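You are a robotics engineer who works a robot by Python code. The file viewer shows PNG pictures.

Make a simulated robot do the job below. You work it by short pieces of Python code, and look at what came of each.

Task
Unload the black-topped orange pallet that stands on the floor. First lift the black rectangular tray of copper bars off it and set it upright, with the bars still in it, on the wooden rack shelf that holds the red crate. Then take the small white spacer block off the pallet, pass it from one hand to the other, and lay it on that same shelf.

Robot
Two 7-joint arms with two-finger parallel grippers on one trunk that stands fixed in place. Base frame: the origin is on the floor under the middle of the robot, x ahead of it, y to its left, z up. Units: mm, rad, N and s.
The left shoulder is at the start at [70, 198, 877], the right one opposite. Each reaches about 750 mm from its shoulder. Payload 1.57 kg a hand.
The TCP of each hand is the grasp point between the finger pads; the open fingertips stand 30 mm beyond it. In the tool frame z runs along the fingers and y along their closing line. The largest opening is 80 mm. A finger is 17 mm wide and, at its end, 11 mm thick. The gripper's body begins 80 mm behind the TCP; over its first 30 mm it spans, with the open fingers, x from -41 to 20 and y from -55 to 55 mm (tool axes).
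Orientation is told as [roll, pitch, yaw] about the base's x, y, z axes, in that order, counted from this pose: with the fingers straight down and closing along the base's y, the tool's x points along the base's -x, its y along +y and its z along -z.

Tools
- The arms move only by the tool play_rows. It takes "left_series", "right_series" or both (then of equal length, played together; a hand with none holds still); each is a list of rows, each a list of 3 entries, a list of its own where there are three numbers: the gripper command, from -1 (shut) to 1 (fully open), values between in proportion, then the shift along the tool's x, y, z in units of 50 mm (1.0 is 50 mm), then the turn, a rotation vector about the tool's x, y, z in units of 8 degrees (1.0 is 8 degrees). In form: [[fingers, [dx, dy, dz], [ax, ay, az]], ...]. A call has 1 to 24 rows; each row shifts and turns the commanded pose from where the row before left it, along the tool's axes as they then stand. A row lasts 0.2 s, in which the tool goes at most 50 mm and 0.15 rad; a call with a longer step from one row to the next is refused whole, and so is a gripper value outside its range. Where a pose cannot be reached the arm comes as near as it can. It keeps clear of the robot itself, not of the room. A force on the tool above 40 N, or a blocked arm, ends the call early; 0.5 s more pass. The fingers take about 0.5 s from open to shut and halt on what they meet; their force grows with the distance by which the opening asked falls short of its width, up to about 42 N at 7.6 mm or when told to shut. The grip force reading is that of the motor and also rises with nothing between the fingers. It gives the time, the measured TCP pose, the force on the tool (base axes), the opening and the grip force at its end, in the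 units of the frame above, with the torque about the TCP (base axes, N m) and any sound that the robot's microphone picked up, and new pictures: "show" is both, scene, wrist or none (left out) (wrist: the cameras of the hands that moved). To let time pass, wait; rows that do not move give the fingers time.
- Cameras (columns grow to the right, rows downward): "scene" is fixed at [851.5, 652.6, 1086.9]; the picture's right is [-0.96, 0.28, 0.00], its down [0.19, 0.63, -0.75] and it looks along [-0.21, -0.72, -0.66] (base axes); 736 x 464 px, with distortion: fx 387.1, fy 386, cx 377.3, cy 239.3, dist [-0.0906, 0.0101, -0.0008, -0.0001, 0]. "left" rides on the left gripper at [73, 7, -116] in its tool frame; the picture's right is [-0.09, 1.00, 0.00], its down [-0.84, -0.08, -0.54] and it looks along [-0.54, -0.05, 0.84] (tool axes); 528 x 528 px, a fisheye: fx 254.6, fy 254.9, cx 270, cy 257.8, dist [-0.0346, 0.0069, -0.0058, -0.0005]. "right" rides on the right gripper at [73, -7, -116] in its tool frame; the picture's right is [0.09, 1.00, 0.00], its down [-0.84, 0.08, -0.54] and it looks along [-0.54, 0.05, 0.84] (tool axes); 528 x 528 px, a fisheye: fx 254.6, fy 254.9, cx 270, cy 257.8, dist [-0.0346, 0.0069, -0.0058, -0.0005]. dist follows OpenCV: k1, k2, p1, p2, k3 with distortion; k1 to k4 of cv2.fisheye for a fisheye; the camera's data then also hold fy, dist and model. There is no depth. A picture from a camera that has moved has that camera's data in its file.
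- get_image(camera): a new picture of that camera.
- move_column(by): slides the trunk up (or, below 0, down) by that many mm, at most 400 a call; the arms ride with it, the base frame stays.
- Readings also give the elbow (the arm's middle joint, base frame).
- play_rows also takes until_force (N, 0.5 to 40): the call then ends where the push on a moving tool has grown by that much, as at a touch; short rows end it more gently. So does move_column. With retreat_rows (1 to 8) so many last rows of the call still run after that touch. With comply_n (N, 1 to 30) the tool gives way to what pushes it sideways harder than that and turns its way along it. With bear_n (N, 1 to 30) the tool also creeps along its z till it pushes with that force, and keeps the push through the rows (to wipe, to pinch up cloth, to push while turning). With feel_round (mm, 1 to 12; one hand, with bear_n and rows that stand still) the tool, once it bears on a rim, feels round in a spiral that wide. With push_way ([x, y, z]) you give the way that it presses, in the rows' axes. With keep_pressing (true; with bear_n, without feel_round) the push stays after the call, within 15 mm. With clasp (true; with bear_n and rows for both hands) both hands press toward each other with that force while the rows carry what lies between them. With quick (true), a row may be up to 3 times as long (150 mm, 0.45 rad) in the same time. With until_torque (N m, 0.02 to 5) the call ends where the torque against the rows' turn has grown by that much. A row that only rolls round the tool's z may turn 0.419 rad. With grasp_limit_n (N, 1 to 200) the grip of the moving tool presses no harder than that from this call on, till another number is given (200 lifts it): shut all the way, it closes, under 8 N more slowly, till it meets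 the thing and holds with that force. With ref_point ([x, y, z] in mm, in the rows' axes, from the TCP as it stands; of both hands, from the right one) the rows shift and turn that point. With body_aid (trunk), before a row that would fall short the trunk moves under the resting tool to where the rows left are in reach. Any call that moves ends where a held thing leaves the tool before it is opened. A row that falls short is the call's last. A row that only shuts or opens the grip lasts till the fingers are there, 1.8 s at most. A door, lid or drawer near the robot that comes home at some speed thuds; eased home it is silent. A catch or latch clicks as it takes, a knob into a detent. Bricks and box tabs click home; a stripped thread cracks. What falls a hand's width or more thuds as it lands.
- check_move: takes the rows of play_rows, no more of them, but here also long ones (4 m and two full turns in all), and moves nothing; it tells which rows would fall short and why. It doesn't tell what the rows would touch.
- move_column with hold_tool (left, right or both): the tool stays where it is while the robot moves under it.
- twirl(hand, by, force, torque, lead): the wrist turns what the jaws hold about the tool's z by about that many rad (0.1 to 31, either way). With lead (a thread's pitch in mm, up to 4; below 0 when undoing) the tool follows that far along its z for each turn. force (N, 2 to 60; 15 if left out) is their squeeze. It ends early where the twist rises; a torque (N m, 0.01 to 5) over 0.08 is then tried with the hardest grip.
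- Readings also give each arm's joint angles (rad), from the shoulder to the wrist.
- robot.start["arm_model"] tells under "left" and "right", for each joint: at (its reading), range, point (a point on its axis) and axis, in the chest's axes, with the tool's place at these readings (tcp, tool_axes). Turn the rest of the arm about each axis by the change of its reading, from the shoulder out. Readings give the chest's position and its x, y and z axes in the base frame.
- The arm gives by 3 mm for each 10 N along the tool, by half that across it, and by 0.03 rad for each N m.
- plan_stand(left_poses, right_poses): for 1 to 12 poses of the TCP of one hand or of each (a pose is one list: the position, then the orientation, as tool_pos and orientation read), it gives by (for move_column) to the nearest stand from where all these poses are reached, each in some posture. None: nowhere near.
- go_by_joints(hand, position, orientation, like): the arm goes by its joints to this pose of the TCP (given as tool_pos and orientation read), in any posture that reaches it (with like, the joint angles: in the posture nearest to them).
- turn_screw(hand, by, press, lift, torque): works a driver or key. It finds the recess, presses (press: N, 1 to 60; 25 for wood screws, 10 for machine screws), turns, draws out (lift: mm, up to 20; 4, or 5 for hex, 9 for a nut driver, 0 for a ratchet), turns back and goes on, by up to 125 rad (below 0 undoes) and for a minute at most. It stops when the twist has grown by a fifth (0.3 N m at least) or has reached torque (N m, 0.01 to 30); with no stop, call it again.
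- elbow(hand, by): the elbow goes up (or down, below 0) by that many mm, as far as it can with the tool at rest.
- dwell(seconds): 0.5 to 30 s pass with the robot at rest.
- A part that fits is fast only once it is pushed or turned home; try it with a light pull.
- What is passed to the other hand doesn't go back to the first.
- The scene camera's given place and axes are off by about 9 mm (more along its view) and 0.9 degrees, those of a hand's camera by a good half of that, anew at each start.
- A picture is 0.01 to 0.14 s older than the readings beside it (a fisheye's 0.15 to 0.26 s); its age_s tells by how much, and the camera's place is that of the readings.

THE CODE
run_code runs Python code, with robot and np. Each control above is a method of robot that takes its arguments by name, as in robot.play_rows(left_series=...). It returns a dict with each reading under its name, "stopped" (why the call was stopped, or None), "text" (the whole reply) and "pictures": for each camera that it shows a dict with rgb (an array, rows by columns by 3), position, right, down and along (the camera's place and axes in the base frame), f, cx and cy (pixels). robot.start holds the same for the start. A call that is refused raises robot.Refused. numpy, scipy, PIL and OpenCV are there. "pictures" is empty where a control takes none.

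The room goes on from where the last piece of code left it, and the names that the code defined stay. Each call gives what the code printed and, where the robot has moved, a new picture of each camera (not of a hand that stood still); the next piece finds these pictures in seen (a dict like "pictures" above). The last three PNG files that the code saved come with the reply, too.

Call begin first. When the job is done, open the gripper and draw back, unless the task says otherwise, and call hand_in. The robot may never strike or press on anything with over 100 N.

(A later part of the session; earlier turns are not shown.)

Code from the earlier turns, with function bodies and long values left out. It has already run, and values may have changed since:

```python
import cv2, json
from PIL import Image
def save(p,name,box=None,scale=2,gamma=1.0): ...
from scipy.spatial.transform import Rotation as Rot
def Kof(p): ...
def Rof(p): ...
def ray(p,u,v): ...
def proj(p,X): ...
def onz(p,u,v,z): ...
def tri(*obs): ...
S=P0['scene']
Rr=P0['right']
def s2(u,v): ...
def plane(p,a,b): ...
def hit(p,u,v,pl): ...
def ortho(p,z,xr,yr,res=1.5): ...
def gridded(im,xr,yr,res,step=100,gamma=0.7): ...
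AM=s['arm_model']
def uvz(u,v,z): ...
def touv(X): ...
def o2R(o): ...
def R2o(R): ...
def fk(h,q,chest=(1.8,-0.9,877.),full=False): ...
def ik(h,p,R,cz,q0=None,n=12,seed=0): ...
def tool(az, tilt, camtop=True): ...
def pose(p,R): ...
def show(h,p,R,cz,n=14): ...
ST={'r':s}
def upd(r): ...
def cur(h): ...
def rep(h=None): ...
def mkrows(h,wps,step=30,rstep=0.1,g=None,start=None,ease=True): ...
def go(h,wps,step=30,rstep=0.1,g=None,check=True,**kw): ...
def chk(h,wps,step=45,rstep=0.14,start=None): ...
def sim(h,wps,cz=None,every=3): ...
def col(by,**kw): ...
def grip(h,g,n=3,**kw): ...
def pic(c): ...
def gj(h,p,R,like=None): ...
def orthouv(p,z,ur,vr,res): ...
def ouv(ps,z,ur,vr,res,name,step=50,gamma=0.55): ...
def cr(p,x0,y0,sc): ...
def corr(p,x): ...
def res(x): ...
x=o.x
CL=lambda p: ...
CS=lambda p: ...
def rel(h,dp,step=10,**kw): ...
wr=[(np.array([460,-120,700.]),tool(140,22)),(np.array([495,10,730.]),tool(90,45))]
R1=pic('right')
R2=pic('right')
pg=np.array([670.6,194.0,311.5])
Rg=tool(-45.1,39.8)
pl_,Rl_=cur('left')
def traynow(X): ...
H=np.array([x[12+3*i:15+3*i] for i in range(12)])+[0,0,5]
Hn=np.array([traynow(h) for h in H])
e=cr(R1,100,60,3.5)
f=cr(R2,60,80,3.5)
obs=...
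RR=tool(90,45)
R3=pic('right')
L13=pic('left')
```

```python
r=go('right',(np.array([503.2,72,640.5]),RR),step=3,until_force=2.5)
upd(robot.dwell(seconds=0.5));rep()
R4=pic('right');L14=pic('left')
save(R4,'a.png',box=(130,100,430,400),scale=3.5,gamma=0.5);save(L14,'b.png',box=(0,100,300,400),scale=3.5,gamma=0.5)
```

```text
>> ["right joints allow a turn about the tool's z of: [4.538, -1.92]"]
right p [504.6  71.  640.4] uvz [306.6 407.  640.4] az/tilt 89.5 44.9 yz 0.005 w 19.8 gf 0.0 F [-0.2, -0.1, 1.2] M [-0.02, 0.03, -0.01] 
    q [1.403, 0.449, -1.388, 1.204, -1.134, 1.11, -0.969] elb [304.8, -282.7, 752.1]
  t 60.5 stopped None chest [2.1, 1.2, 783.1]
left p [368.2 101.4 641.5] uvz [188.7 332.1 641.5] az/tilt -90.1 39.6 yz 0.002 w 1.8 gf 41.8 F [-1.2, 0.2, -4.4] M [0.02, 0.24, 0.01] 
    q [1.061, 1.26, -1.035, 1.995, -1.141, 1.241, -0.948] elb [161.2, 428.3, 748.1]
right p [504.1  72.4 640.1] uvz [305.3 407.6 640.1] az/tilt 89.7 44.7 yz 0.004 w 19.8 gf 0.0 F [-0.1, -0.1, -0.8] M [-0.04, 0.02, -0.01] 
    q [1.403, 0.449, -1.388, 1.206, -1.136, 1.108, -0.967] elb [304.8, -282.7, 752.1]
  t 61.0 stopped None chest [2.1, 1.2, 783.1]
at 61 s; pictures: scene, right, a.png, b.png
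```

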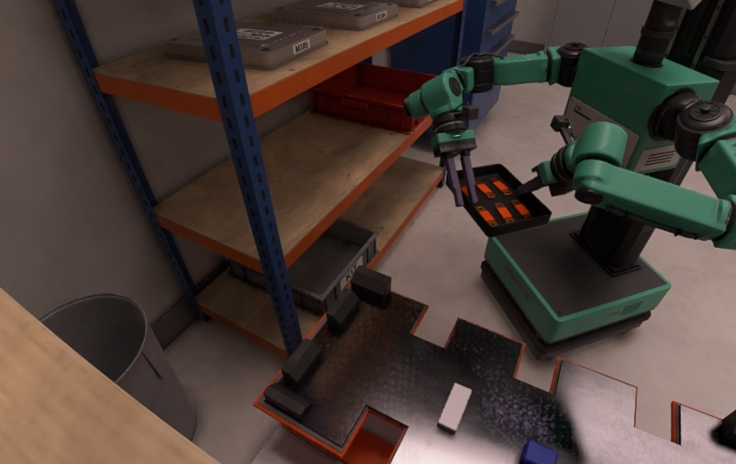

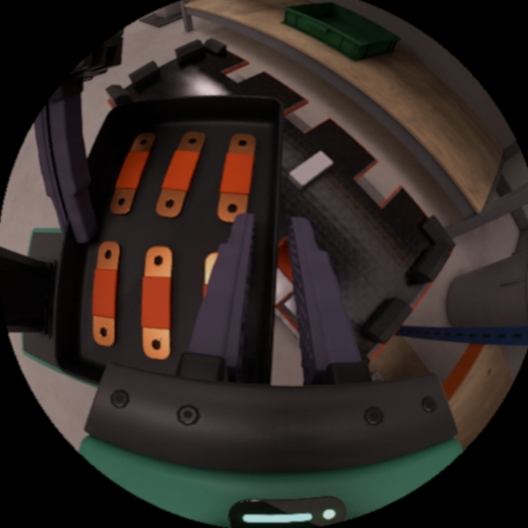

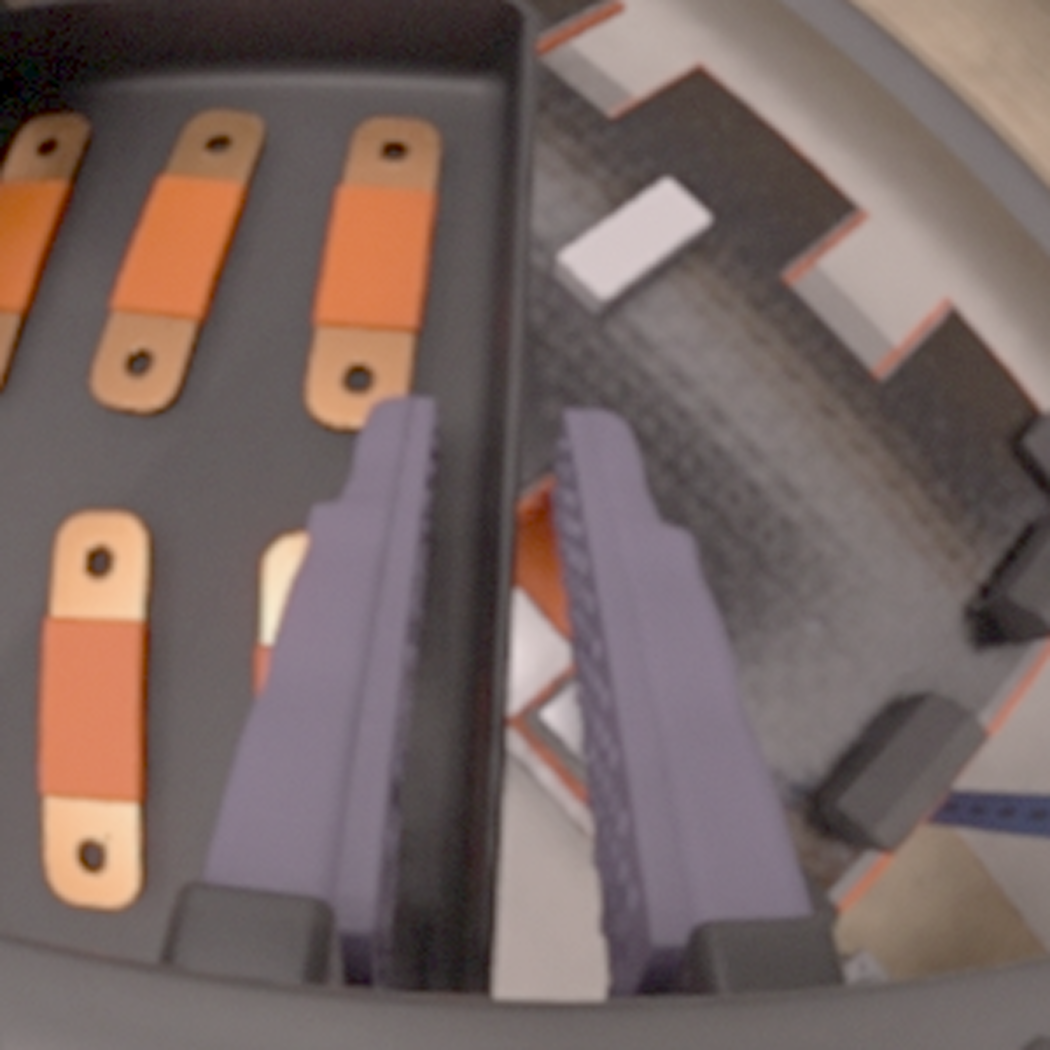

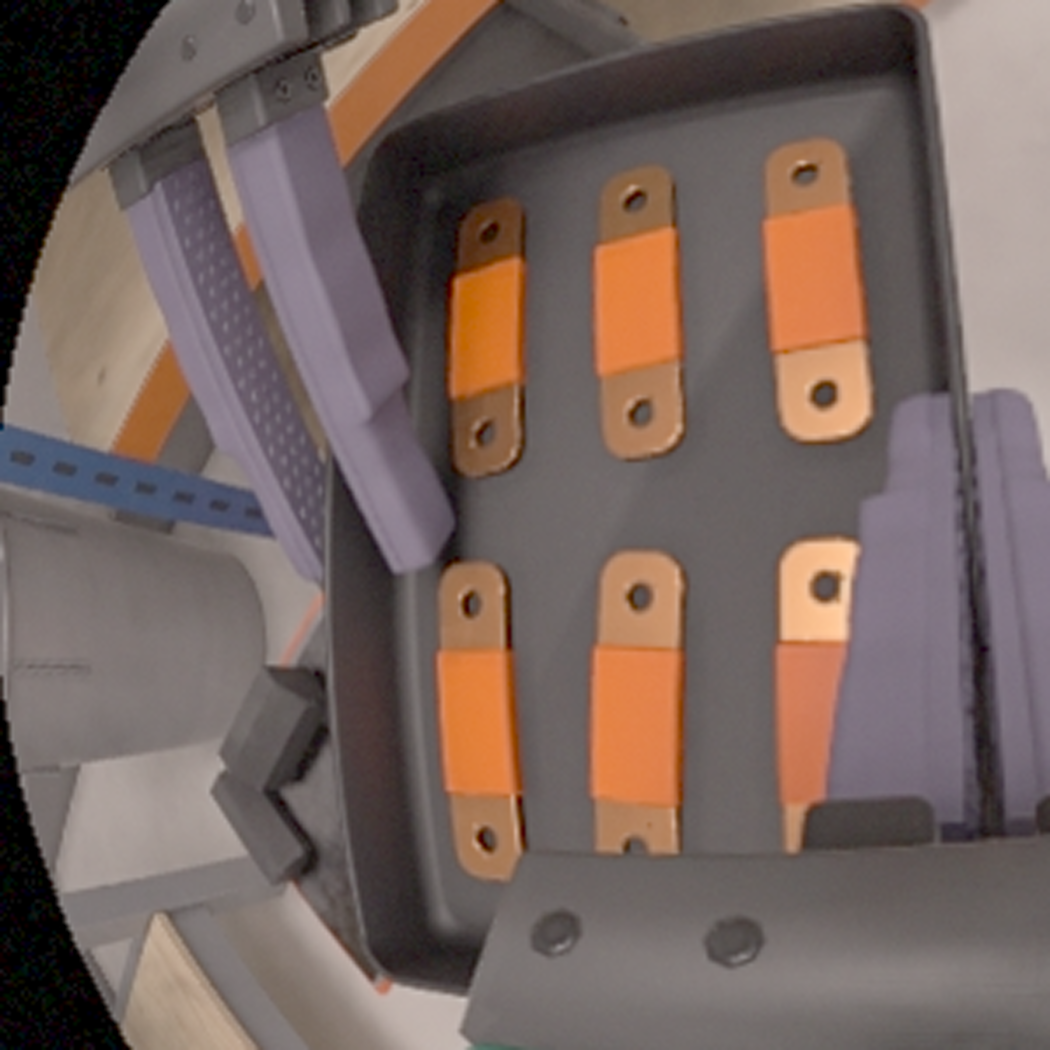

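```python
rel('right',[0.6,0,-1.0],step=2,until_force=2.5)
grip('right',-0.8,2);grip('right',-1.0,5)
upd(robot.dwell(seconds=0.6));rep()
R5=pic('right');L15=pic('left')
save(R5,'a.png',box=(30,80,380,400),scale=3,gamma=0.5);save(L15,'b.png',box=(0,100,300,400),scale=3.5,gamma=0.5)
```

```text
>> ["right joints allow a turn about the tool's z of: [4.538, -1.92]"]
right p [504.   73.  639.8] uvz [304.8 408.  639.8] az/tilt 90.1 44.9 yz -0.004 w 19.8 gf 0.1 F [0.2, 0.0, 0.5] M [0.04, 0.01, 0.02] 
    q [1.4, 0.443, -1.388, 1.194, -1.129, 1.115, -0.974] elb [306.8, -283.2, 751.5]
  t 61.7 stopped None chest [2.1, 1.2, 783.1]
right p [504.2  72.  638.2] uvz [305.6 407.4 638.2] az/tilt 90.2 44.9 yz -0.002 w 7.9 gf 0.0 F [0.0, 0.2, 1.5] M [-0.03, -0.02, -0.01] 
    q [1.398, 0.447, -1.386, 1.201, -1.131, 1.11, -0.972] elb [305.2, -283.0, 747.7]
  t 62.4 stopped None chest [2.1, 1.2, 783.1]
right p [506.5  71.7 639.4] uvz [307.5 408.8 639.4] az/tilt 90.2 44.8 yz -0.004 w 2.4 gf 42.5 F [2.9, 0.3, -0.4] M [-0.01, 0.06, 0.06] 
    q [1.401, 0.442, -1.386, 1.189, -1.129, 1.117, -0.976] elb [305.6, -281.0, 748.5]
  t 63.8 stopped None chest [2.1, 1.2, 783.1]
left p [369.7 100.7 640.5] uvz [190.2 332.6 640.5] az/tilt -90.0 39.8 yz -0.0 w 1.8 gf 42.4 F [-2.2, 1.1, -3.9] M [0.01, 0.22, -0.06] 
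    q [1.061, 1.264, -1.035, 1.997, -1.14, 1.241, -0.951] elb [161.2, 428.3, 748.1]
right p [506.5  71.7 639.4] uvz [307.5 408.8 639.4] az/tilt 90.2 44.8 yz -0.004 w 2.4 gf 41.9 F [1.9, -0.3, 0.5] M [0.02, 0.02, 0.06] 
    q [1.401, 0.442, -1.386, 1.189, -1.129, 1.117, -0.976] elb [305.6, -281.0, 748.5]
  t 64.4 stopped None chest [2.1, 1.2, 783.1]
at 64 s; pictures: scene, right, a.png, b.png
```

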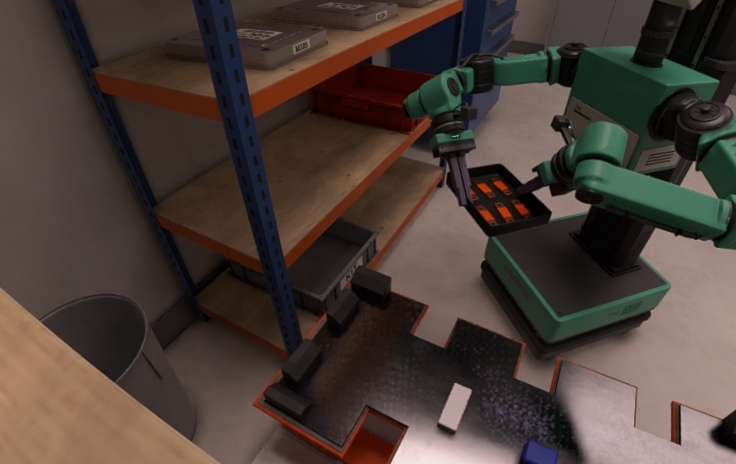

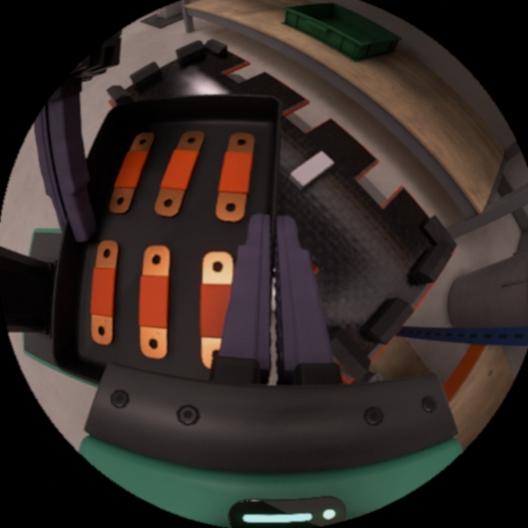

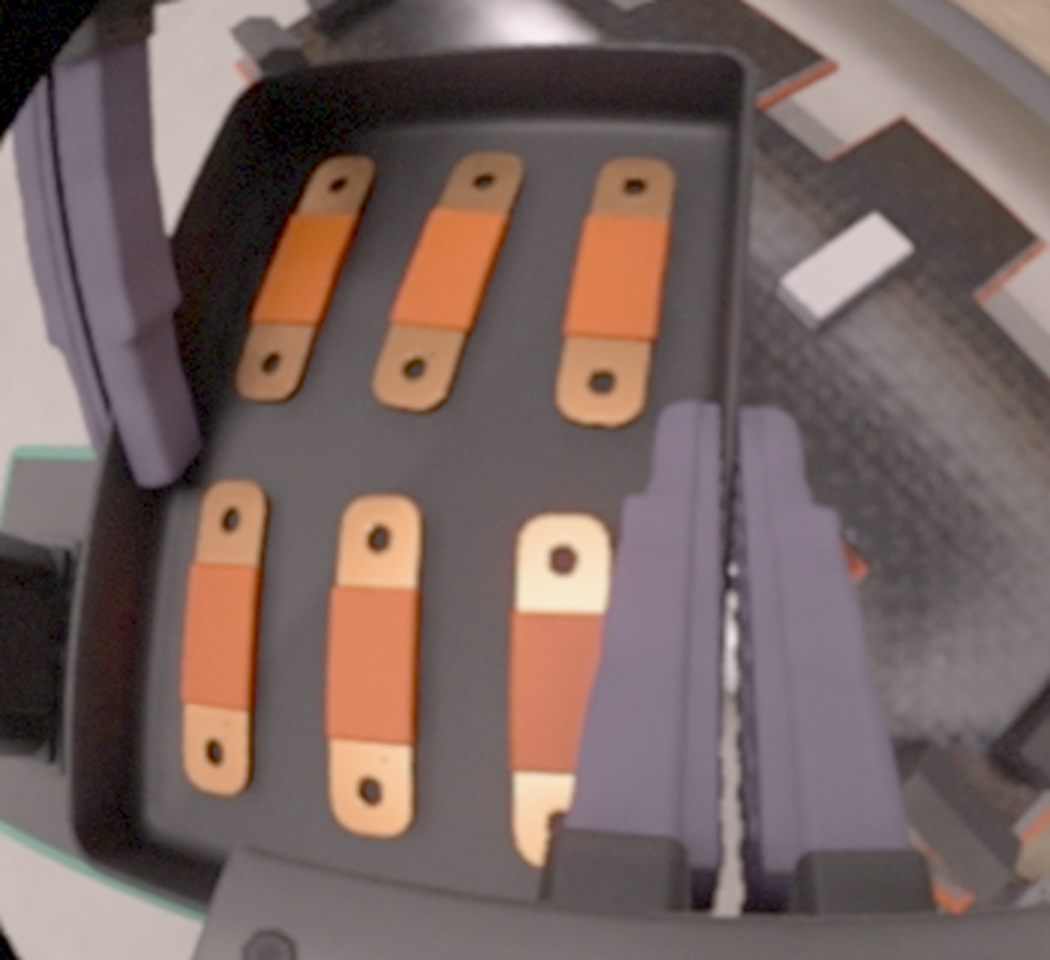

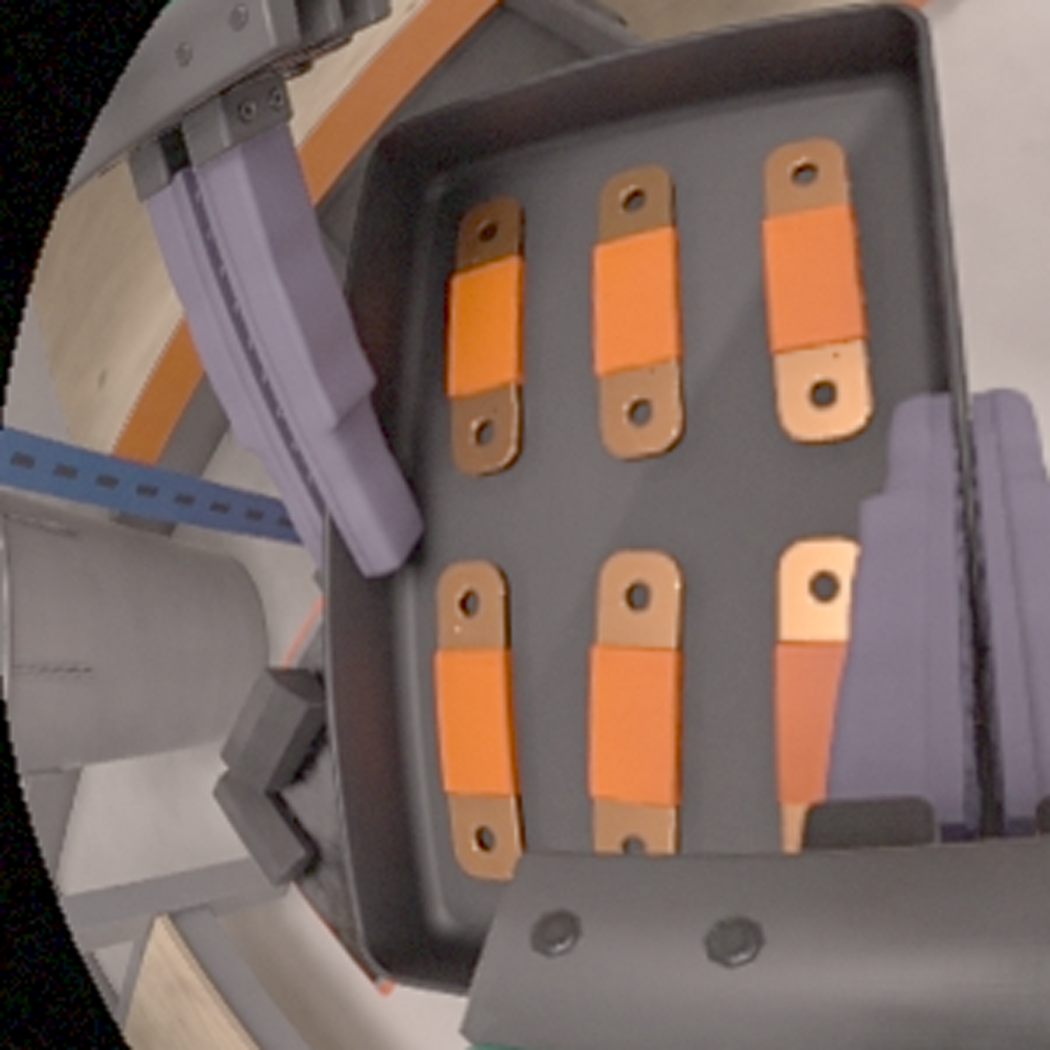

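```python
grip('left',-0.58,4)
upd(robot.dwell(seconds=0.6));rep()
r=ST['r']
if r['right_ft_force'][2]<-2.3 and r['right_width']>1:
    rel('left',[0,10,55],step=8)
    rel('left',[0,170,30],step=25)
R6=pic('right');save(R6,'a.png',box=(30,80,380,400),scale=3,gamma=0.5)
```

```text
left p [369.3 100.7 640.2] uvz [189.9 332.3 640.2] az/tilt -90.1 39.8 yz 0.002 w 17.0 gf 0.1 F [-0.3, -1.6, -0.2] M [0.0, 0.0, -0.03] 
    q [1.061, 1.26, -1.035, 1.993, -1.14, 1.241, -0.955] elb [161.2, 428.3, 748.1]
  t 65.6 stopped None chest [2.1, 1.2, 783.1]
left p [369.3 100.8 640.2] uvz [189.9 332.4 640.2] az/tilt -90.1 39.8 yz 0.002 w 17.0 gf 0.0 F [0.5, -0.8, -0.1] M [0.0, -0.02, -0.02] 
    q [1.061, 1.26, -1.035, 1.991, -1.14, 1.241, -0.955] elb [161.2, 428.3, 748.1]
right p [504.7  73.1 638.8] uvz [305.2 408.6 638.8] az/tilt 89.6 44.8 yz 0.005 w 2.4 gf 42.3 F [0.9, -0.1, -0.2] M [-0.08, -0.28, -0.02] 
    q [1.4, 0.445, -1.388, 1.201, -1.136, 1.108, -0.974] elb [303.7, -282.5, 750.4]
  t 66.2 stopped None chest [2.1, 1.2, 783.1]
at 66 s; pictures: scene, left, a.png
```

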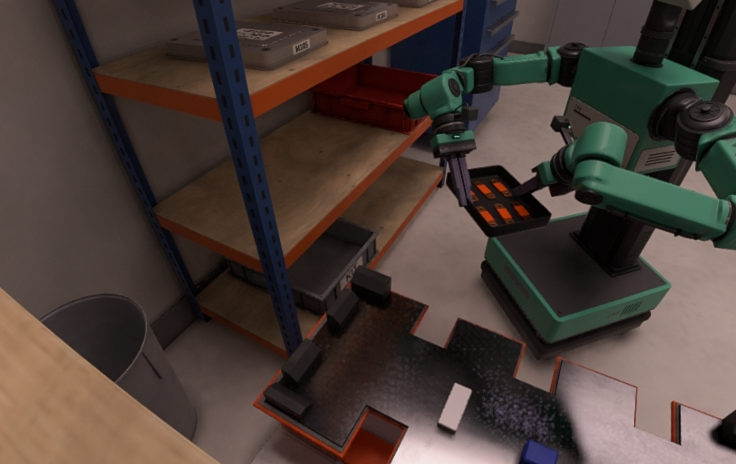

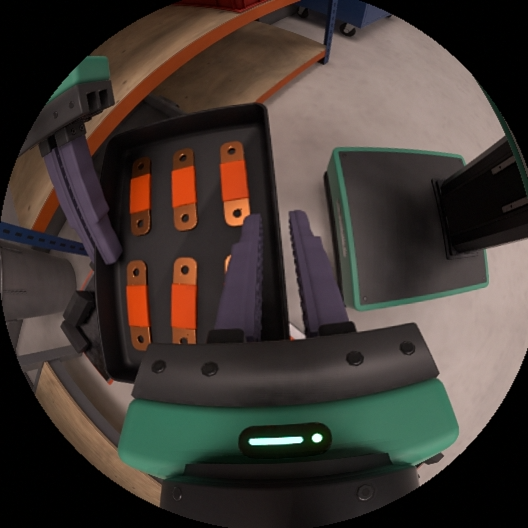

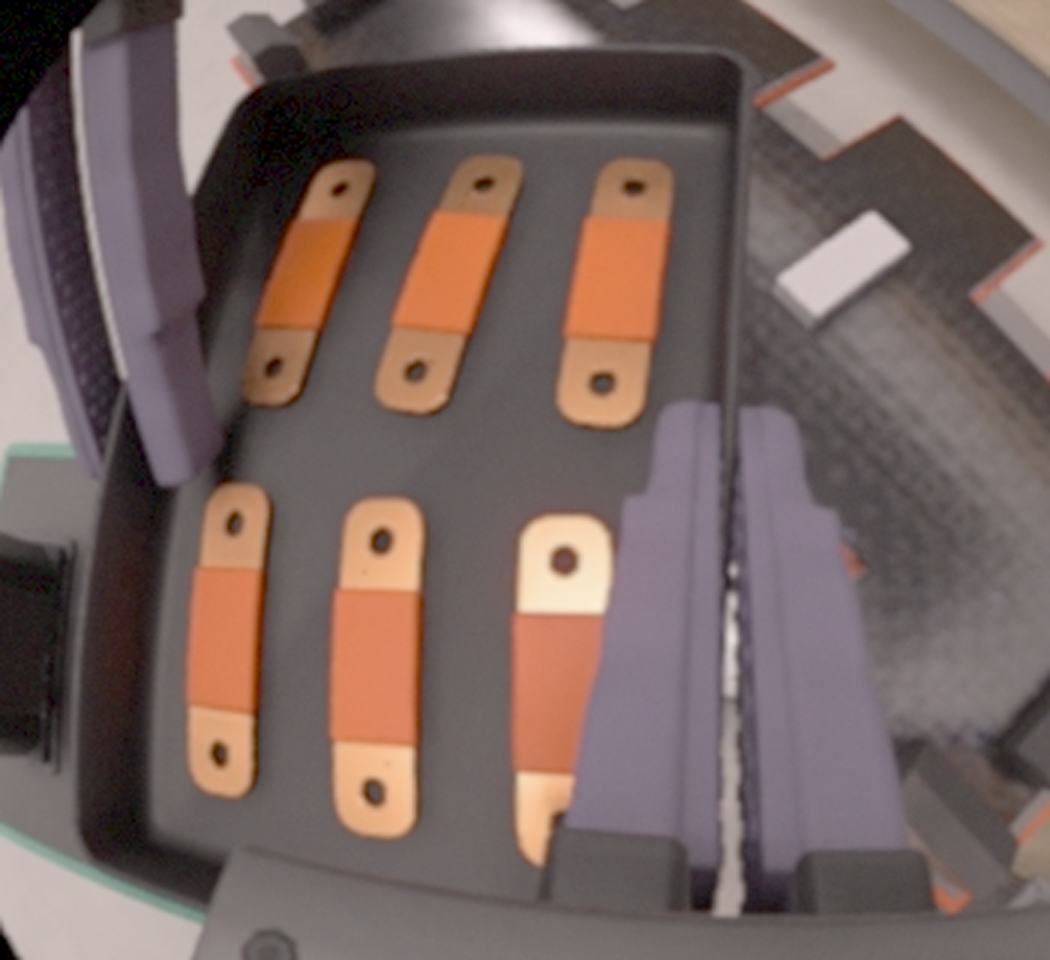

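```python
rel('left',[0,8,55],step=8)
go('left',(np.array([420,300,720.]),tool(-75,40)),step=25)
upd(robot.dwell(seconds=0.5));rep('right')
zc=620
wr=[(np.array([490,-20,zc]),tool(60,45)),(np.array([480,-90,zc]),tool(25,45)),(np.array([470,-150,zc-10]),tool(-10,45)),(uvz(470,180,zc-30),tool(-45,45)),(uvz(480,180,565),tool(-45,45)),(uvz(736,180,565),tool(-45,45)),(uvz(736,180,525),tool(-45,45))]
sim('right',wr);chk('right',wr)
```

```text
>> ["left joints allow a turn about the tool's z of: [2.094, -3.84]"]
left p [369.2 109.  695.9] uvz [184.  338.1 695.9] az/tilt -90.1 39.8 yz 0.002 w 17.0 gf 0.2 F [0.1, 0.3, 0.1] M [0.02, 0.0, 0.0] 
    q [1.171, 1.236, -0.96, 1.957, -1.073, 1.382, -0.876] elb [170.4, 425.4, 758.0]
  t 68.1 stopped None chest [2.1, 1.2, 783.1]
  >> ["left joints allow a turn about the tool's z of: [1.745, -4.189]"]
left p [421.1 299.9 718.1] uvz [ 85.7 509.8 718.1] az/tilt -75.5 40.1 yz 0.003 w 17.0 gf 0.1 F [-0.2, 0.3, -1.0] M [0.05, -0.01, 0.0] 
    q [1.107, 1.494, -0.871, 1.506, -0.948, 1.592, -1.229] elb [114.0, 447.5, 783.9]
  t 70.2 stopped None chest [2.0, 1.5, 783.1]
right p [504.7  73.3 638.8] uvz [305.  408.7 638.8] az/tilt 89.6 44.8 yz 0.005 w 2.4 gf 41.8 F [0.3, -0.3, 0.3] M [-0.07, -0.25, -0.01] 
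    q [1.4, 0.447, -1.388, 1.201, -1.136, 1.108, -0.974] elb [305.3, -282.3, 749.7]
  t 70.7 stopped None chest [2.0, 1.6, 783.1]
0 0.0 [1.39, 0.54, -1.4, 1.32, -1.18, 1.03, -0.85]
3 0.0 [1.4, 0.82, -1.45, 1.65, -1.37, 0.85, -0.45]
6 0.0 [1.46, 0.99, -1.48, 1.87, -1.67, 0.8, 0.05]
9 0.0 [1.5, 1.07, -1.47, 2.04, -1.97, 0.92, 0.55]
12 0.0 [1.51, 1.07, -1.46, 2.15, -2.18, 1.14, 0.96]
15 0.0 [1.51, 1.03, -1.46, 2.19, -2.3, 1.39, 1.28]
18 0.0 [1.5, 0.95, -1.47, 2.15, -2.36, 1.62, 1.53]
21 0.0 [1.47, 0.87, -1.47, 2.06, -2.38, 1.81, 1.75]
24 0.0 [1.43, 0.91, -1.5, 1.9, -2.44, 1.71, 1.73]
27 0.0 [1.43, 0.93, -1.48, 1.54, -2.43, 1.43, 1.46]
30 0.0 [1.42, 0.78, -1.42, 0.96, -2.37, 1.14, 1.13]
31 0.0 [1.36, 0.74, -1.44, 0.9, -2.4, 1.06, 1.17]
every row is in reach
at 71 s; pictures: scene, left
```

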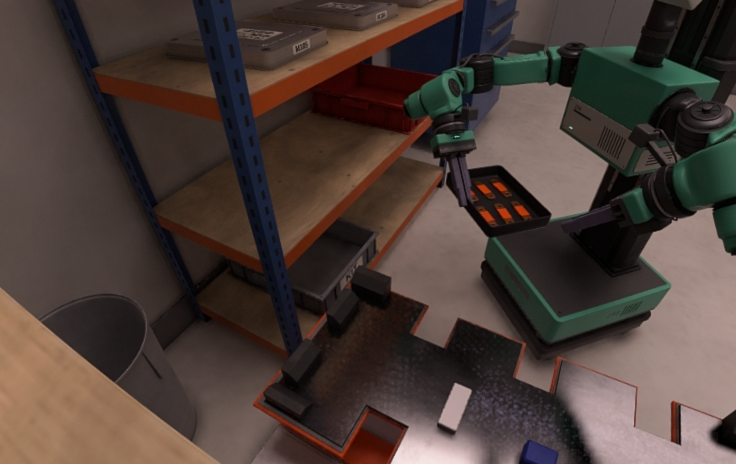

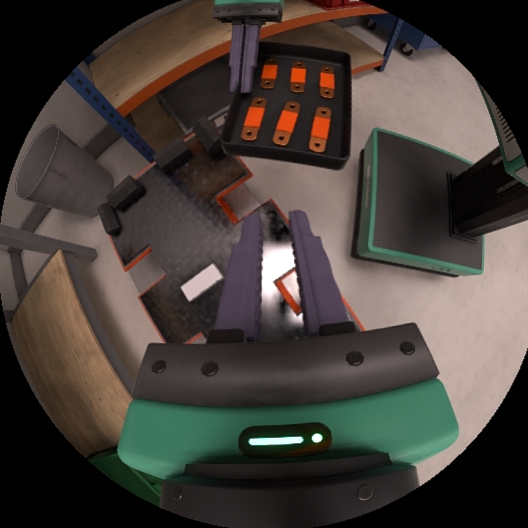

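```python
zc=630
wr=[(np.array([490,-20,zc]),tool(60,45)),(np.array([485,-85,zc]),tool(25,45)),(np.array([485,-145,zc]),tool(-10,45)),(uvz(500,190,zc-10),tool(-45,45))]
go('right',wr,step=18,rstep=0.06)
col(-45)
upd(robot.dwell(seconds=0.5));rep('right')
R7=pic('right');save(R7,'a.png',scale=2,gamma=0.6)
```

```text
>> ["right joints allow a turn about the tool's z of: [2.094, -4.363]"]
  >> ["right joints allow a turn about the tool's z of: [1.571, -4.887]"]
right p [ 488.5 -221.3  620.7] uvz [501.9 188.9 620.7] az/tilt -45.4 44.4 yz 0.009 w 2.4 gf 41.9 F [1.1, -0.1, -0.1] M [-0.13, 0.21, 0.0] 
    q [1.545, 0.874, -1.457, 1.923, -2.328, 1.826, 1.688] elb [250.3, -371.2, 786.9]
  t 80.3 stopped None chest [1.9, 1.6, 785.9]
left p [420.9 298.8 675.4] uvz [ 86.3 508.9 675.4] az/tilt -75.2 40.0 yz 0.001 w 17.0 gf 0.1 F [-0.3, 0.7, 0.3] M [0.01, -0.01, -0.01] 
    q [1.168, 1.496, -0.935, 1.506, -0.944, 1.588, -1.23] elb [113.7, 446.7, 739.0]
right p [ 488.  -219.2  577.1] uvz [500.1 190.1 577.1] az/tilt -45.4 44.4 yz 0.009 w 2.4 gf 42.3 F [-0.8, -0.5, 0.2] M [-0.17, 0.21, 0.01] 
    q [1.583, 0.874, -1.496, 1.922, -2.304, 1.813, 1.702] elb [250.8, -371.7, 742.5]
  t 81.5 stopped None chest [2.5, 0.4, 739.0]
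right p [ 487.7 -218.9  575.5] uvz [499.6 190.1 575.5] az/tilt -45.5 44.4 yz 0.011 w 2.4 gf 41.7 F [-0.6, 0.1, 1.0] M [-0.18, 0.24, -0.01] 
    q [1.581, 0.873, -1.496, 1.922, -2.306, 1.812, 1.702] elb [250.8, -371.7, 742.5]
  t 82.0 stopped None chest [2.6, 0.4, 739.1]
at 82 s; pictures: scene, right, left, a.png
```

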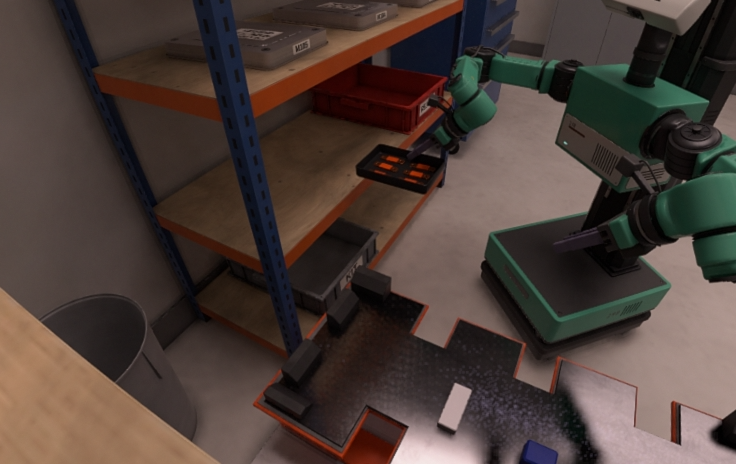

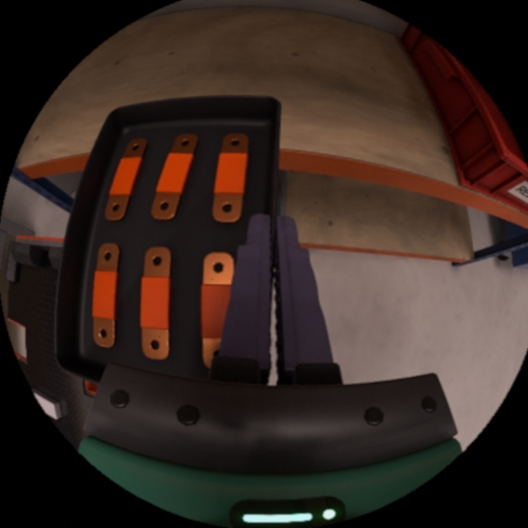

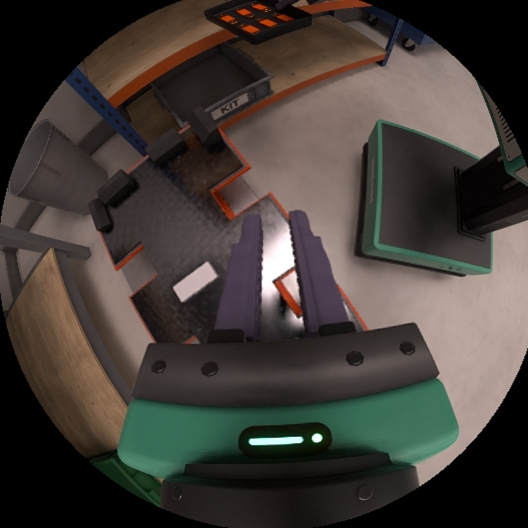

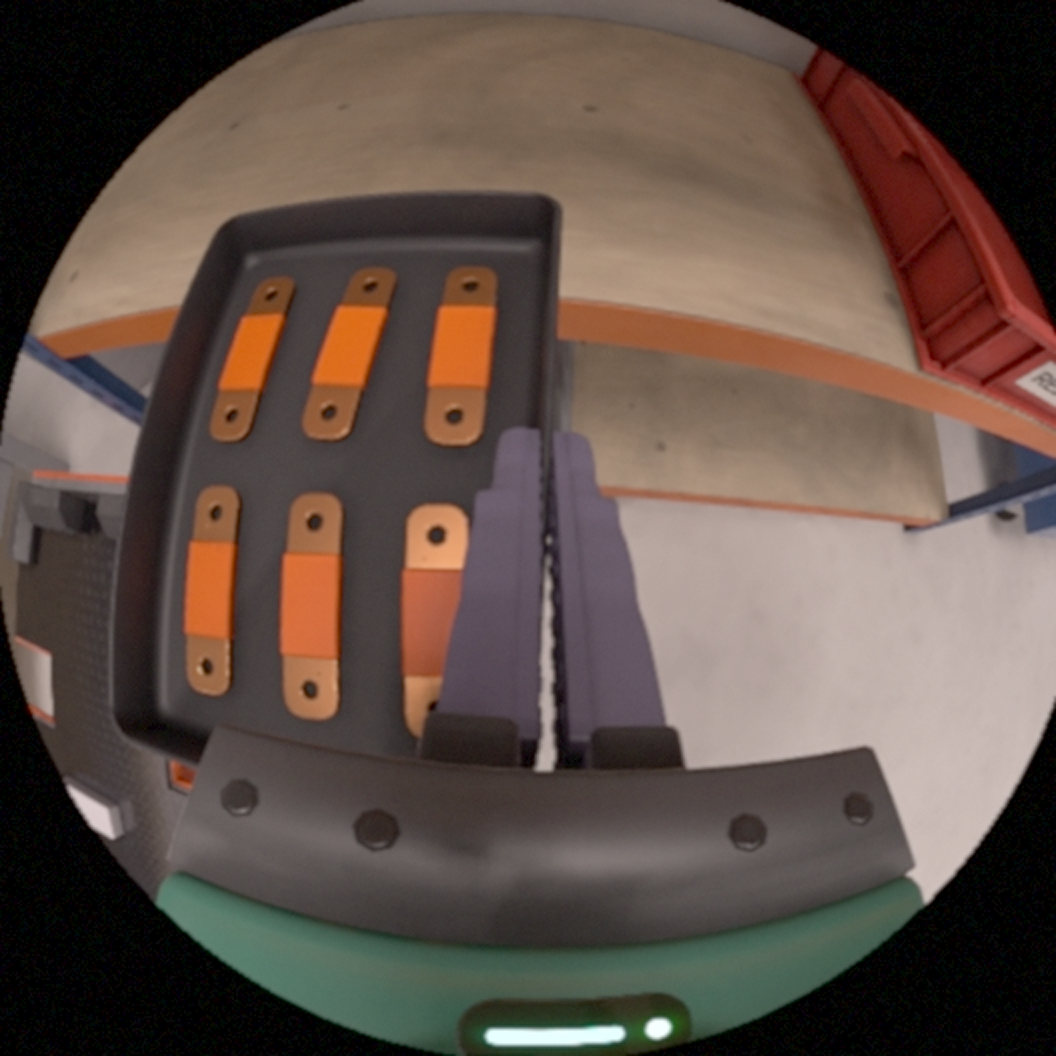

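```python
S3=pic('scene');Sc=CS(S3)
print('crate corner',[touv(t) if i==0 else t for i,t in enumerate(tri((R7,922/2,370/2),(CS(S),820/2,265/2),(Rr,125/2,280/2)))])
print('mark',[touv(t) if i==0 else t for i,t in enumerate(tri((R7,591/2,108/2),(CS(S),641/2,303/2)))])
for uv in [(570,298),(700,311),(850,345),(170,308)]: print('edge',touv(onz(R7,uv[0]/2,uv[1]/2,495)))
def axes(h,q,cz):
    m=AM[h];R=np.eye(3);out=[]
    for i in range(7):
        a=np.array(m['axis'][i]);a=a/np.linalg.norm(a);out.append(R@a)
        R=R@Rot.from_rotvec(a*(q[i]-m['at'][i])).as_matrix()
    return out
q=ST['r']['right_joint angles'];cz=ST['r']['chest position'][2]
T,Rt,pts=fk('right',q,(2.5,.4,cz),True);ax=axes('right',q,cz)
np.set_printoptions(precision=2);print(pts[5],touv(ax[5]));
im=cv2.resize((255*(S3['rgb'][20:200,380:600]/255.)**0.6).astype(np.uint8),None,fx=5,fy=5,interpolation=cv2.INTER_CUBIC)
for d_ in (-100,-50,0,50,100):
    uv=(proj(Sc,pts[5]+d_*ax[5])[0]-[380,20]+.5)*5;cv2.circle(im,tuple(int(a) for a in uv),4,(255,255,0),-1);cv2.putText(im,str(d_),tuple(int(a) for a in uv),0,0.5,(255,255,255),1)
Image.fromarray(im).save('a.png')
for v_,tl in ((190,45),(120,45),(150,45)):
    e,qq=ik('right',uvz(730,v_,540),tool(-45,tl),cz,[1.5,0.85,-1.45,1.1,-2.35,1.2,1.2],n=1)[0]
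    pp=fk('right',qq,(2.5,.4,cz),True)[2];print(v_,qq,touv(pp[5]),touv(axes('right',qq,cz)[5]),touv(pp[3]))
np.set_printoptions(precision=1)
```

```text
crate corner [array([642.8, -76.4, 483.7]), [4.7, 5.8, 1.2]]
mark [array([845.1, 168. , 478.5]), [6.2, 6.2]]
edge [632.1 177.3 495. ]
edge [637.  106.5 495. ]
edge [640.    2.6 495. ]
edge [628.1 420.7 495. ]
[ 383.03 -115.53  726.9 ] [-0.71 -0.14 -0.7 ]
190 [ 1.48  0.76 -1.46  0.97 -2.35  1.18  1.13] [581.06 191.32 688.48] [-0.64  0.43 -0.64] [438.2  -56.44 725.11]
120 [ 1.47  1.04 -1.47  1.24 -2.32  1.17  1.14] [581.06 121.32 688.48] [-0.64  0.42 -0.64] [ 438.1  -125.85  727.68]
150 [ 1.48  0.92 -1.47  1.14 -2.33  1.18  1.14] [581.06 151.32 688.48] [-0.64  0.42 -0.64] [440.47 -97.46 726.45]
at 82 s; pictures: a.png
```

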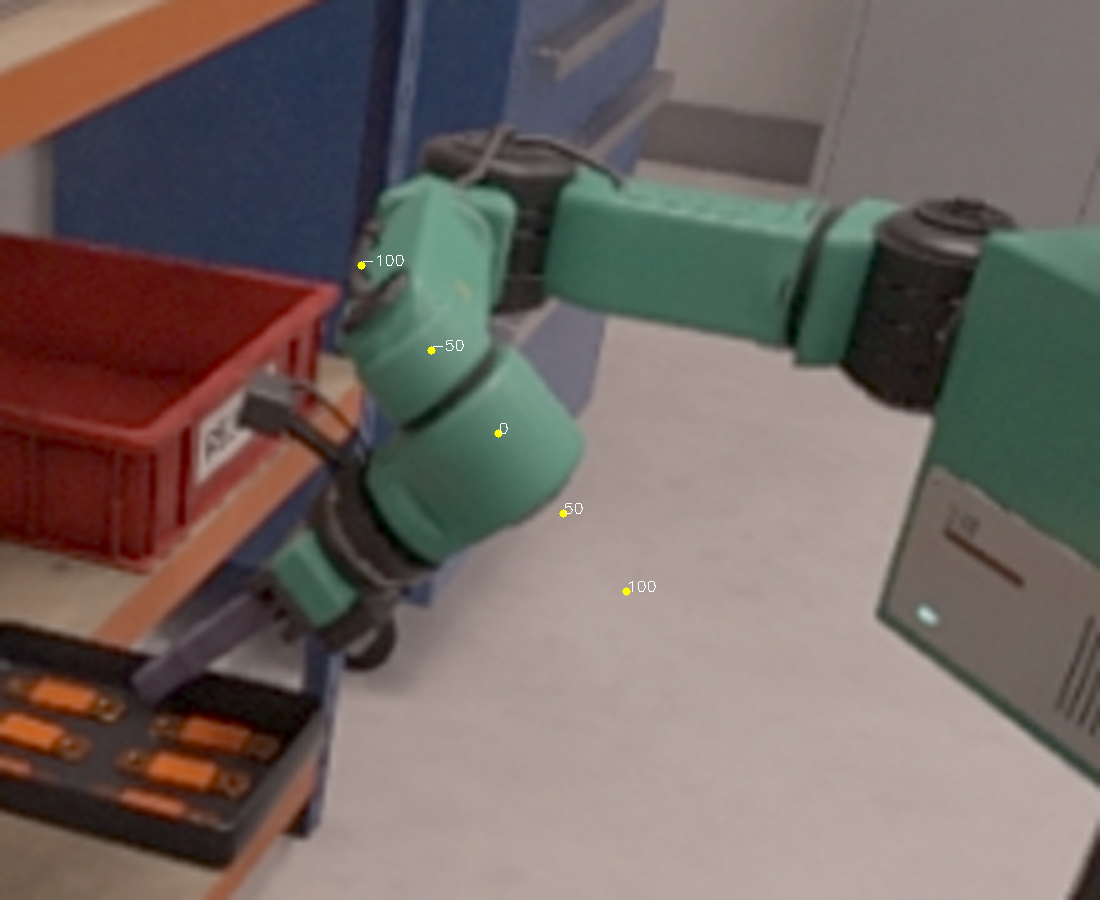

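```python
RP=tool(-45,45)
go('right',[(uvz(520,180,555),RP),(uvz(655,170,552),RP)],step=15)
upd(robot.dwell(seconds=0.5));rep('right')
R8=pic('right');save(R8,'a.png',scale=2,gamma=0.6);save(pic('scene'),'b.png',box=(260,20,560,220),scale=4,gamma=0.6)
```

```text
>> ["right joints allow a turn about the tool's z of: [1.745, -4.538]"]
right p [ 584.  -345.1  551.3] uvz [657.  168.9 551.3] az/tilt -45.2 45.0 yz -0.001 w 2.4 gf 42.3 F [-0.1, 0.2, 0.1] M [-0.17, 0.24, 0.0] 
    q [1.513, 0.974, -1.487, 1.475, -2.368, 1.393, 1.347] elb [229.8, -388.9, 732.2]
  t 85.0 stopped None chest [2.8, -0.0, 739.1]
right p [ 583.8 -345.1  551.2] uvz [656.8 168.8 551.2] az/tilt -45.2 45.0 yz -0.001 w 2.4 gf 42.2 F [-1.1, -0.2, 0.8] M [-0.18, 0.24, 0.0] 
    q [1.513, 0.974, -1.489, 1.475, -2.368, 1.395, 1.349] elb [229.8, -388.9, 732.2]
  t 85.5 stopped None chest [2.8, 0.1, 739.1]
at 85 s; pictures: scene, right, a.png, b.png
```

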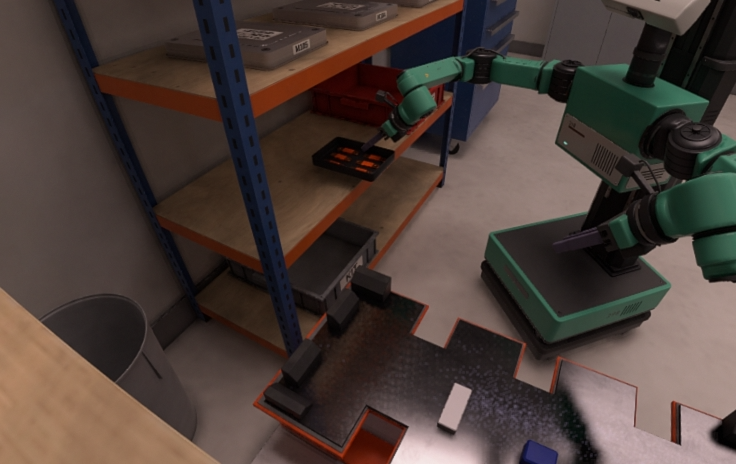

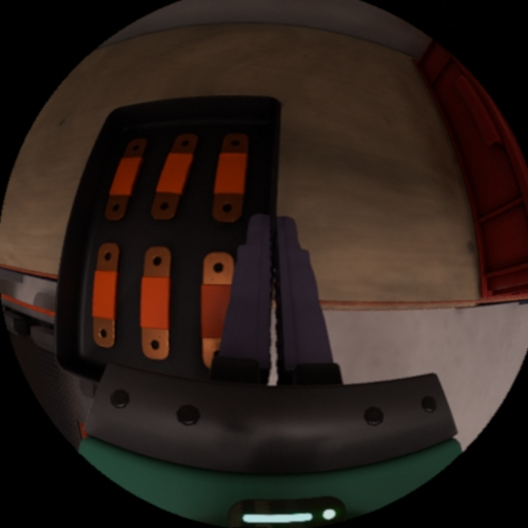

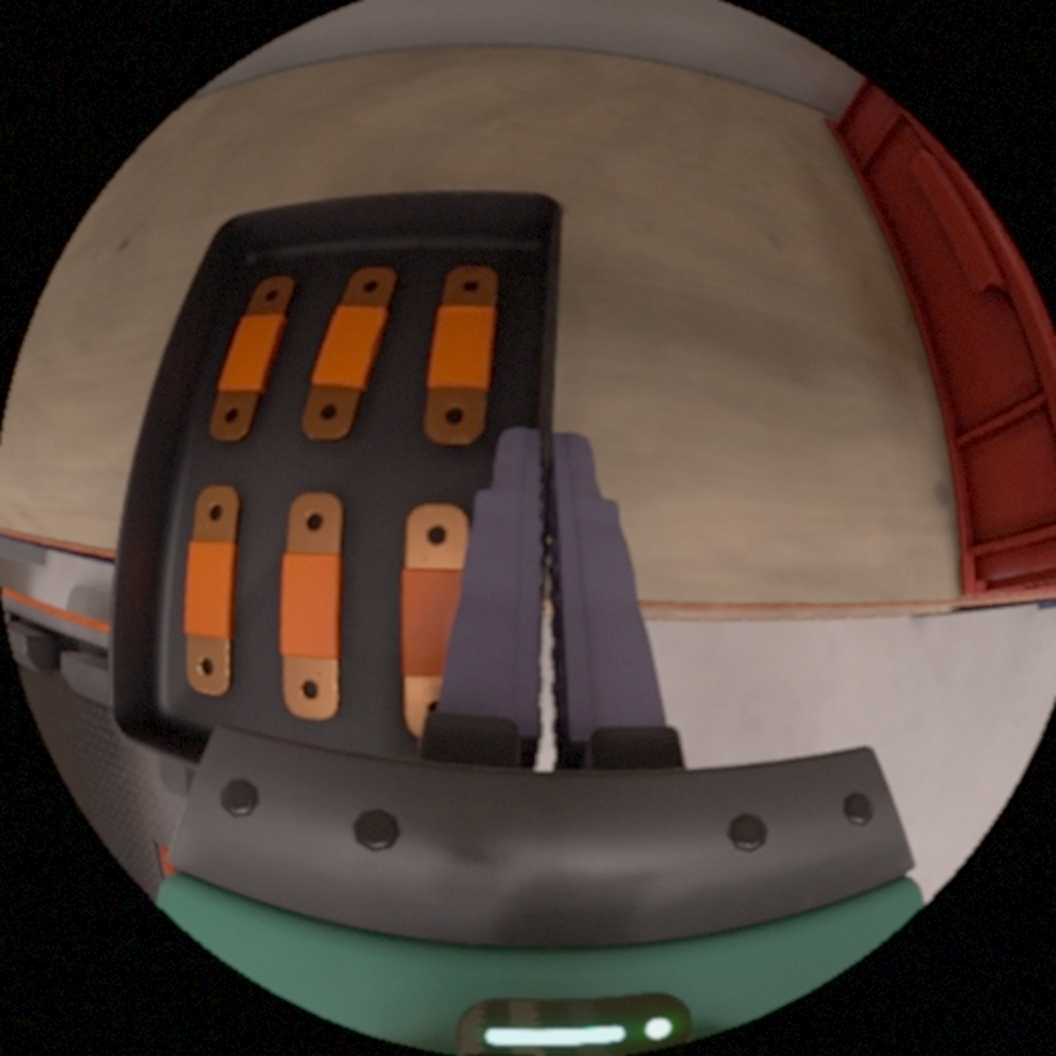

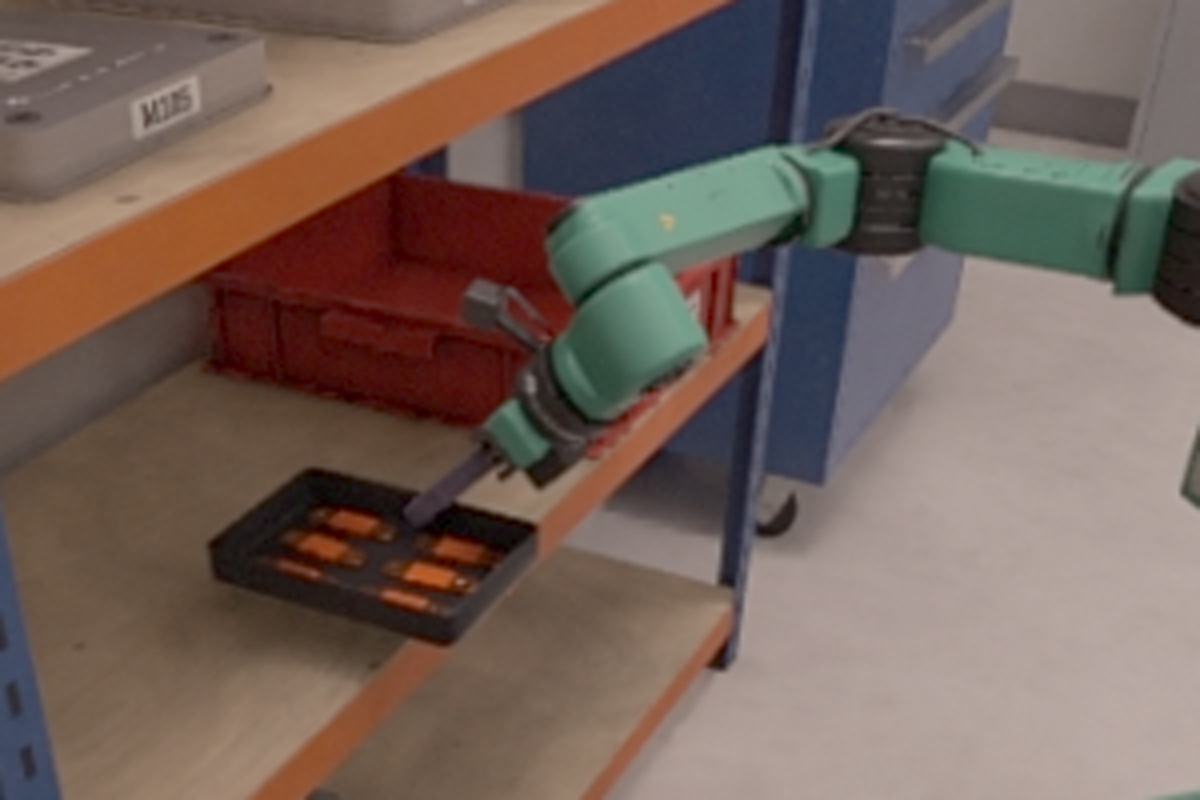

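```python
for a_,b_ in [((922,370),(964,596)),((236,126),(124,244)),((891,298),(942,490))]:
    X,e=tri((R7,a_[0]/2,a_[1]/2),(R8,b_[0]/2,b_[1]/2));print(touv(X),e)
pl=plane(R8,(650/2,602/2),(940/2,600/2))
for uv in [(570,298),(700,311),(850,345),(170,308)]: print('edge',touv(hit(R7,uv[0]/2,uv[1]/2,pl)))
```

```text
[642.7 -71.3 492. ] [0.5, 0.5]
[851.  480.  483.2] [0.0, 0.0]
[703.3 -61.5 488.1] [0.0, 0.0]
edge [639.4 176.4 485.1]
edge [639.7 105.  491.5]
edge [640.4   2.1 494.5]
edge [637.4 434.2 482.1]
at 85 s; pictures: none, as the robot has not moved
```

```python
go('right',[(uvz(670,168,539),RP)],step=6,until_force=6)
r=go('right',[(uvz(752,165,538),RP)],step=8,until_force=6)
upd(robot.dwell(seconds=0.5));rep('right')
R9=pic('right');save(R9,'a.png',scale=2,gamma=0.5);save(pic('scene'),'b.png',box=(260,20,560,220),scale=4,gamma=0.6)
```

```text
>> ["right joints allow a turn about the tool's z of: [1.745, -4.538]"]
right p [ 591.7 -354.5  538.7] uvz [669.1 167.7 538.7] az/tilt -45.0 45.0 yz -0.0 w 2.4 gf 42.4 F [0.2, -0.3, 0.7] M [-0.15, 0.23, -0.01] 
    q [1.489, 0.965, -1.491, 1.421, -2.375, 1.337, 1.328] elb [234.1, -387.0, 725.9]
  t 86.7 stopped None chest [2.9, 0.1, 739.1]
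  >> ["right joints allow a turn about the tool's z of: [2.094, -4.189]"]
right p [ 649.6 -415.3  538.9] uvz [753.  165.7 538.9] az/tilt -45.0 45.0 yz -0.0 w 2.4 gf 41.9 F [-0.3, -0.2, 1.0] M [-0.15, 0.2, 0.02] 
    q [1.471, 0.817, -1.433, 0.939, -2.325, 1.121, 1.052] elb [259.5, -364.2, 723.8]
  t 91.2 stopped None chest [3.0, -0.0, 739.1]
right p [ 649.6 -415.2  538.8] uvz [752.9 165.7 538.8] az/tilt -44.9 44.9 yz 0.0 w 2.4 gf 42.2 F [-0.1, 0.2, 0.2] M [-0.15, 0.25, 0.05] 
    q [1.471, 0.817, -1.433, 0.939, -2.325, 1.121, 1.052] elb [259.5, -364.2, 723.8]
  t 91.8 stopped None chest [3.0, -0.1, 739.1]
at 92 s; pictures: scene, right, a.png, b.png
```

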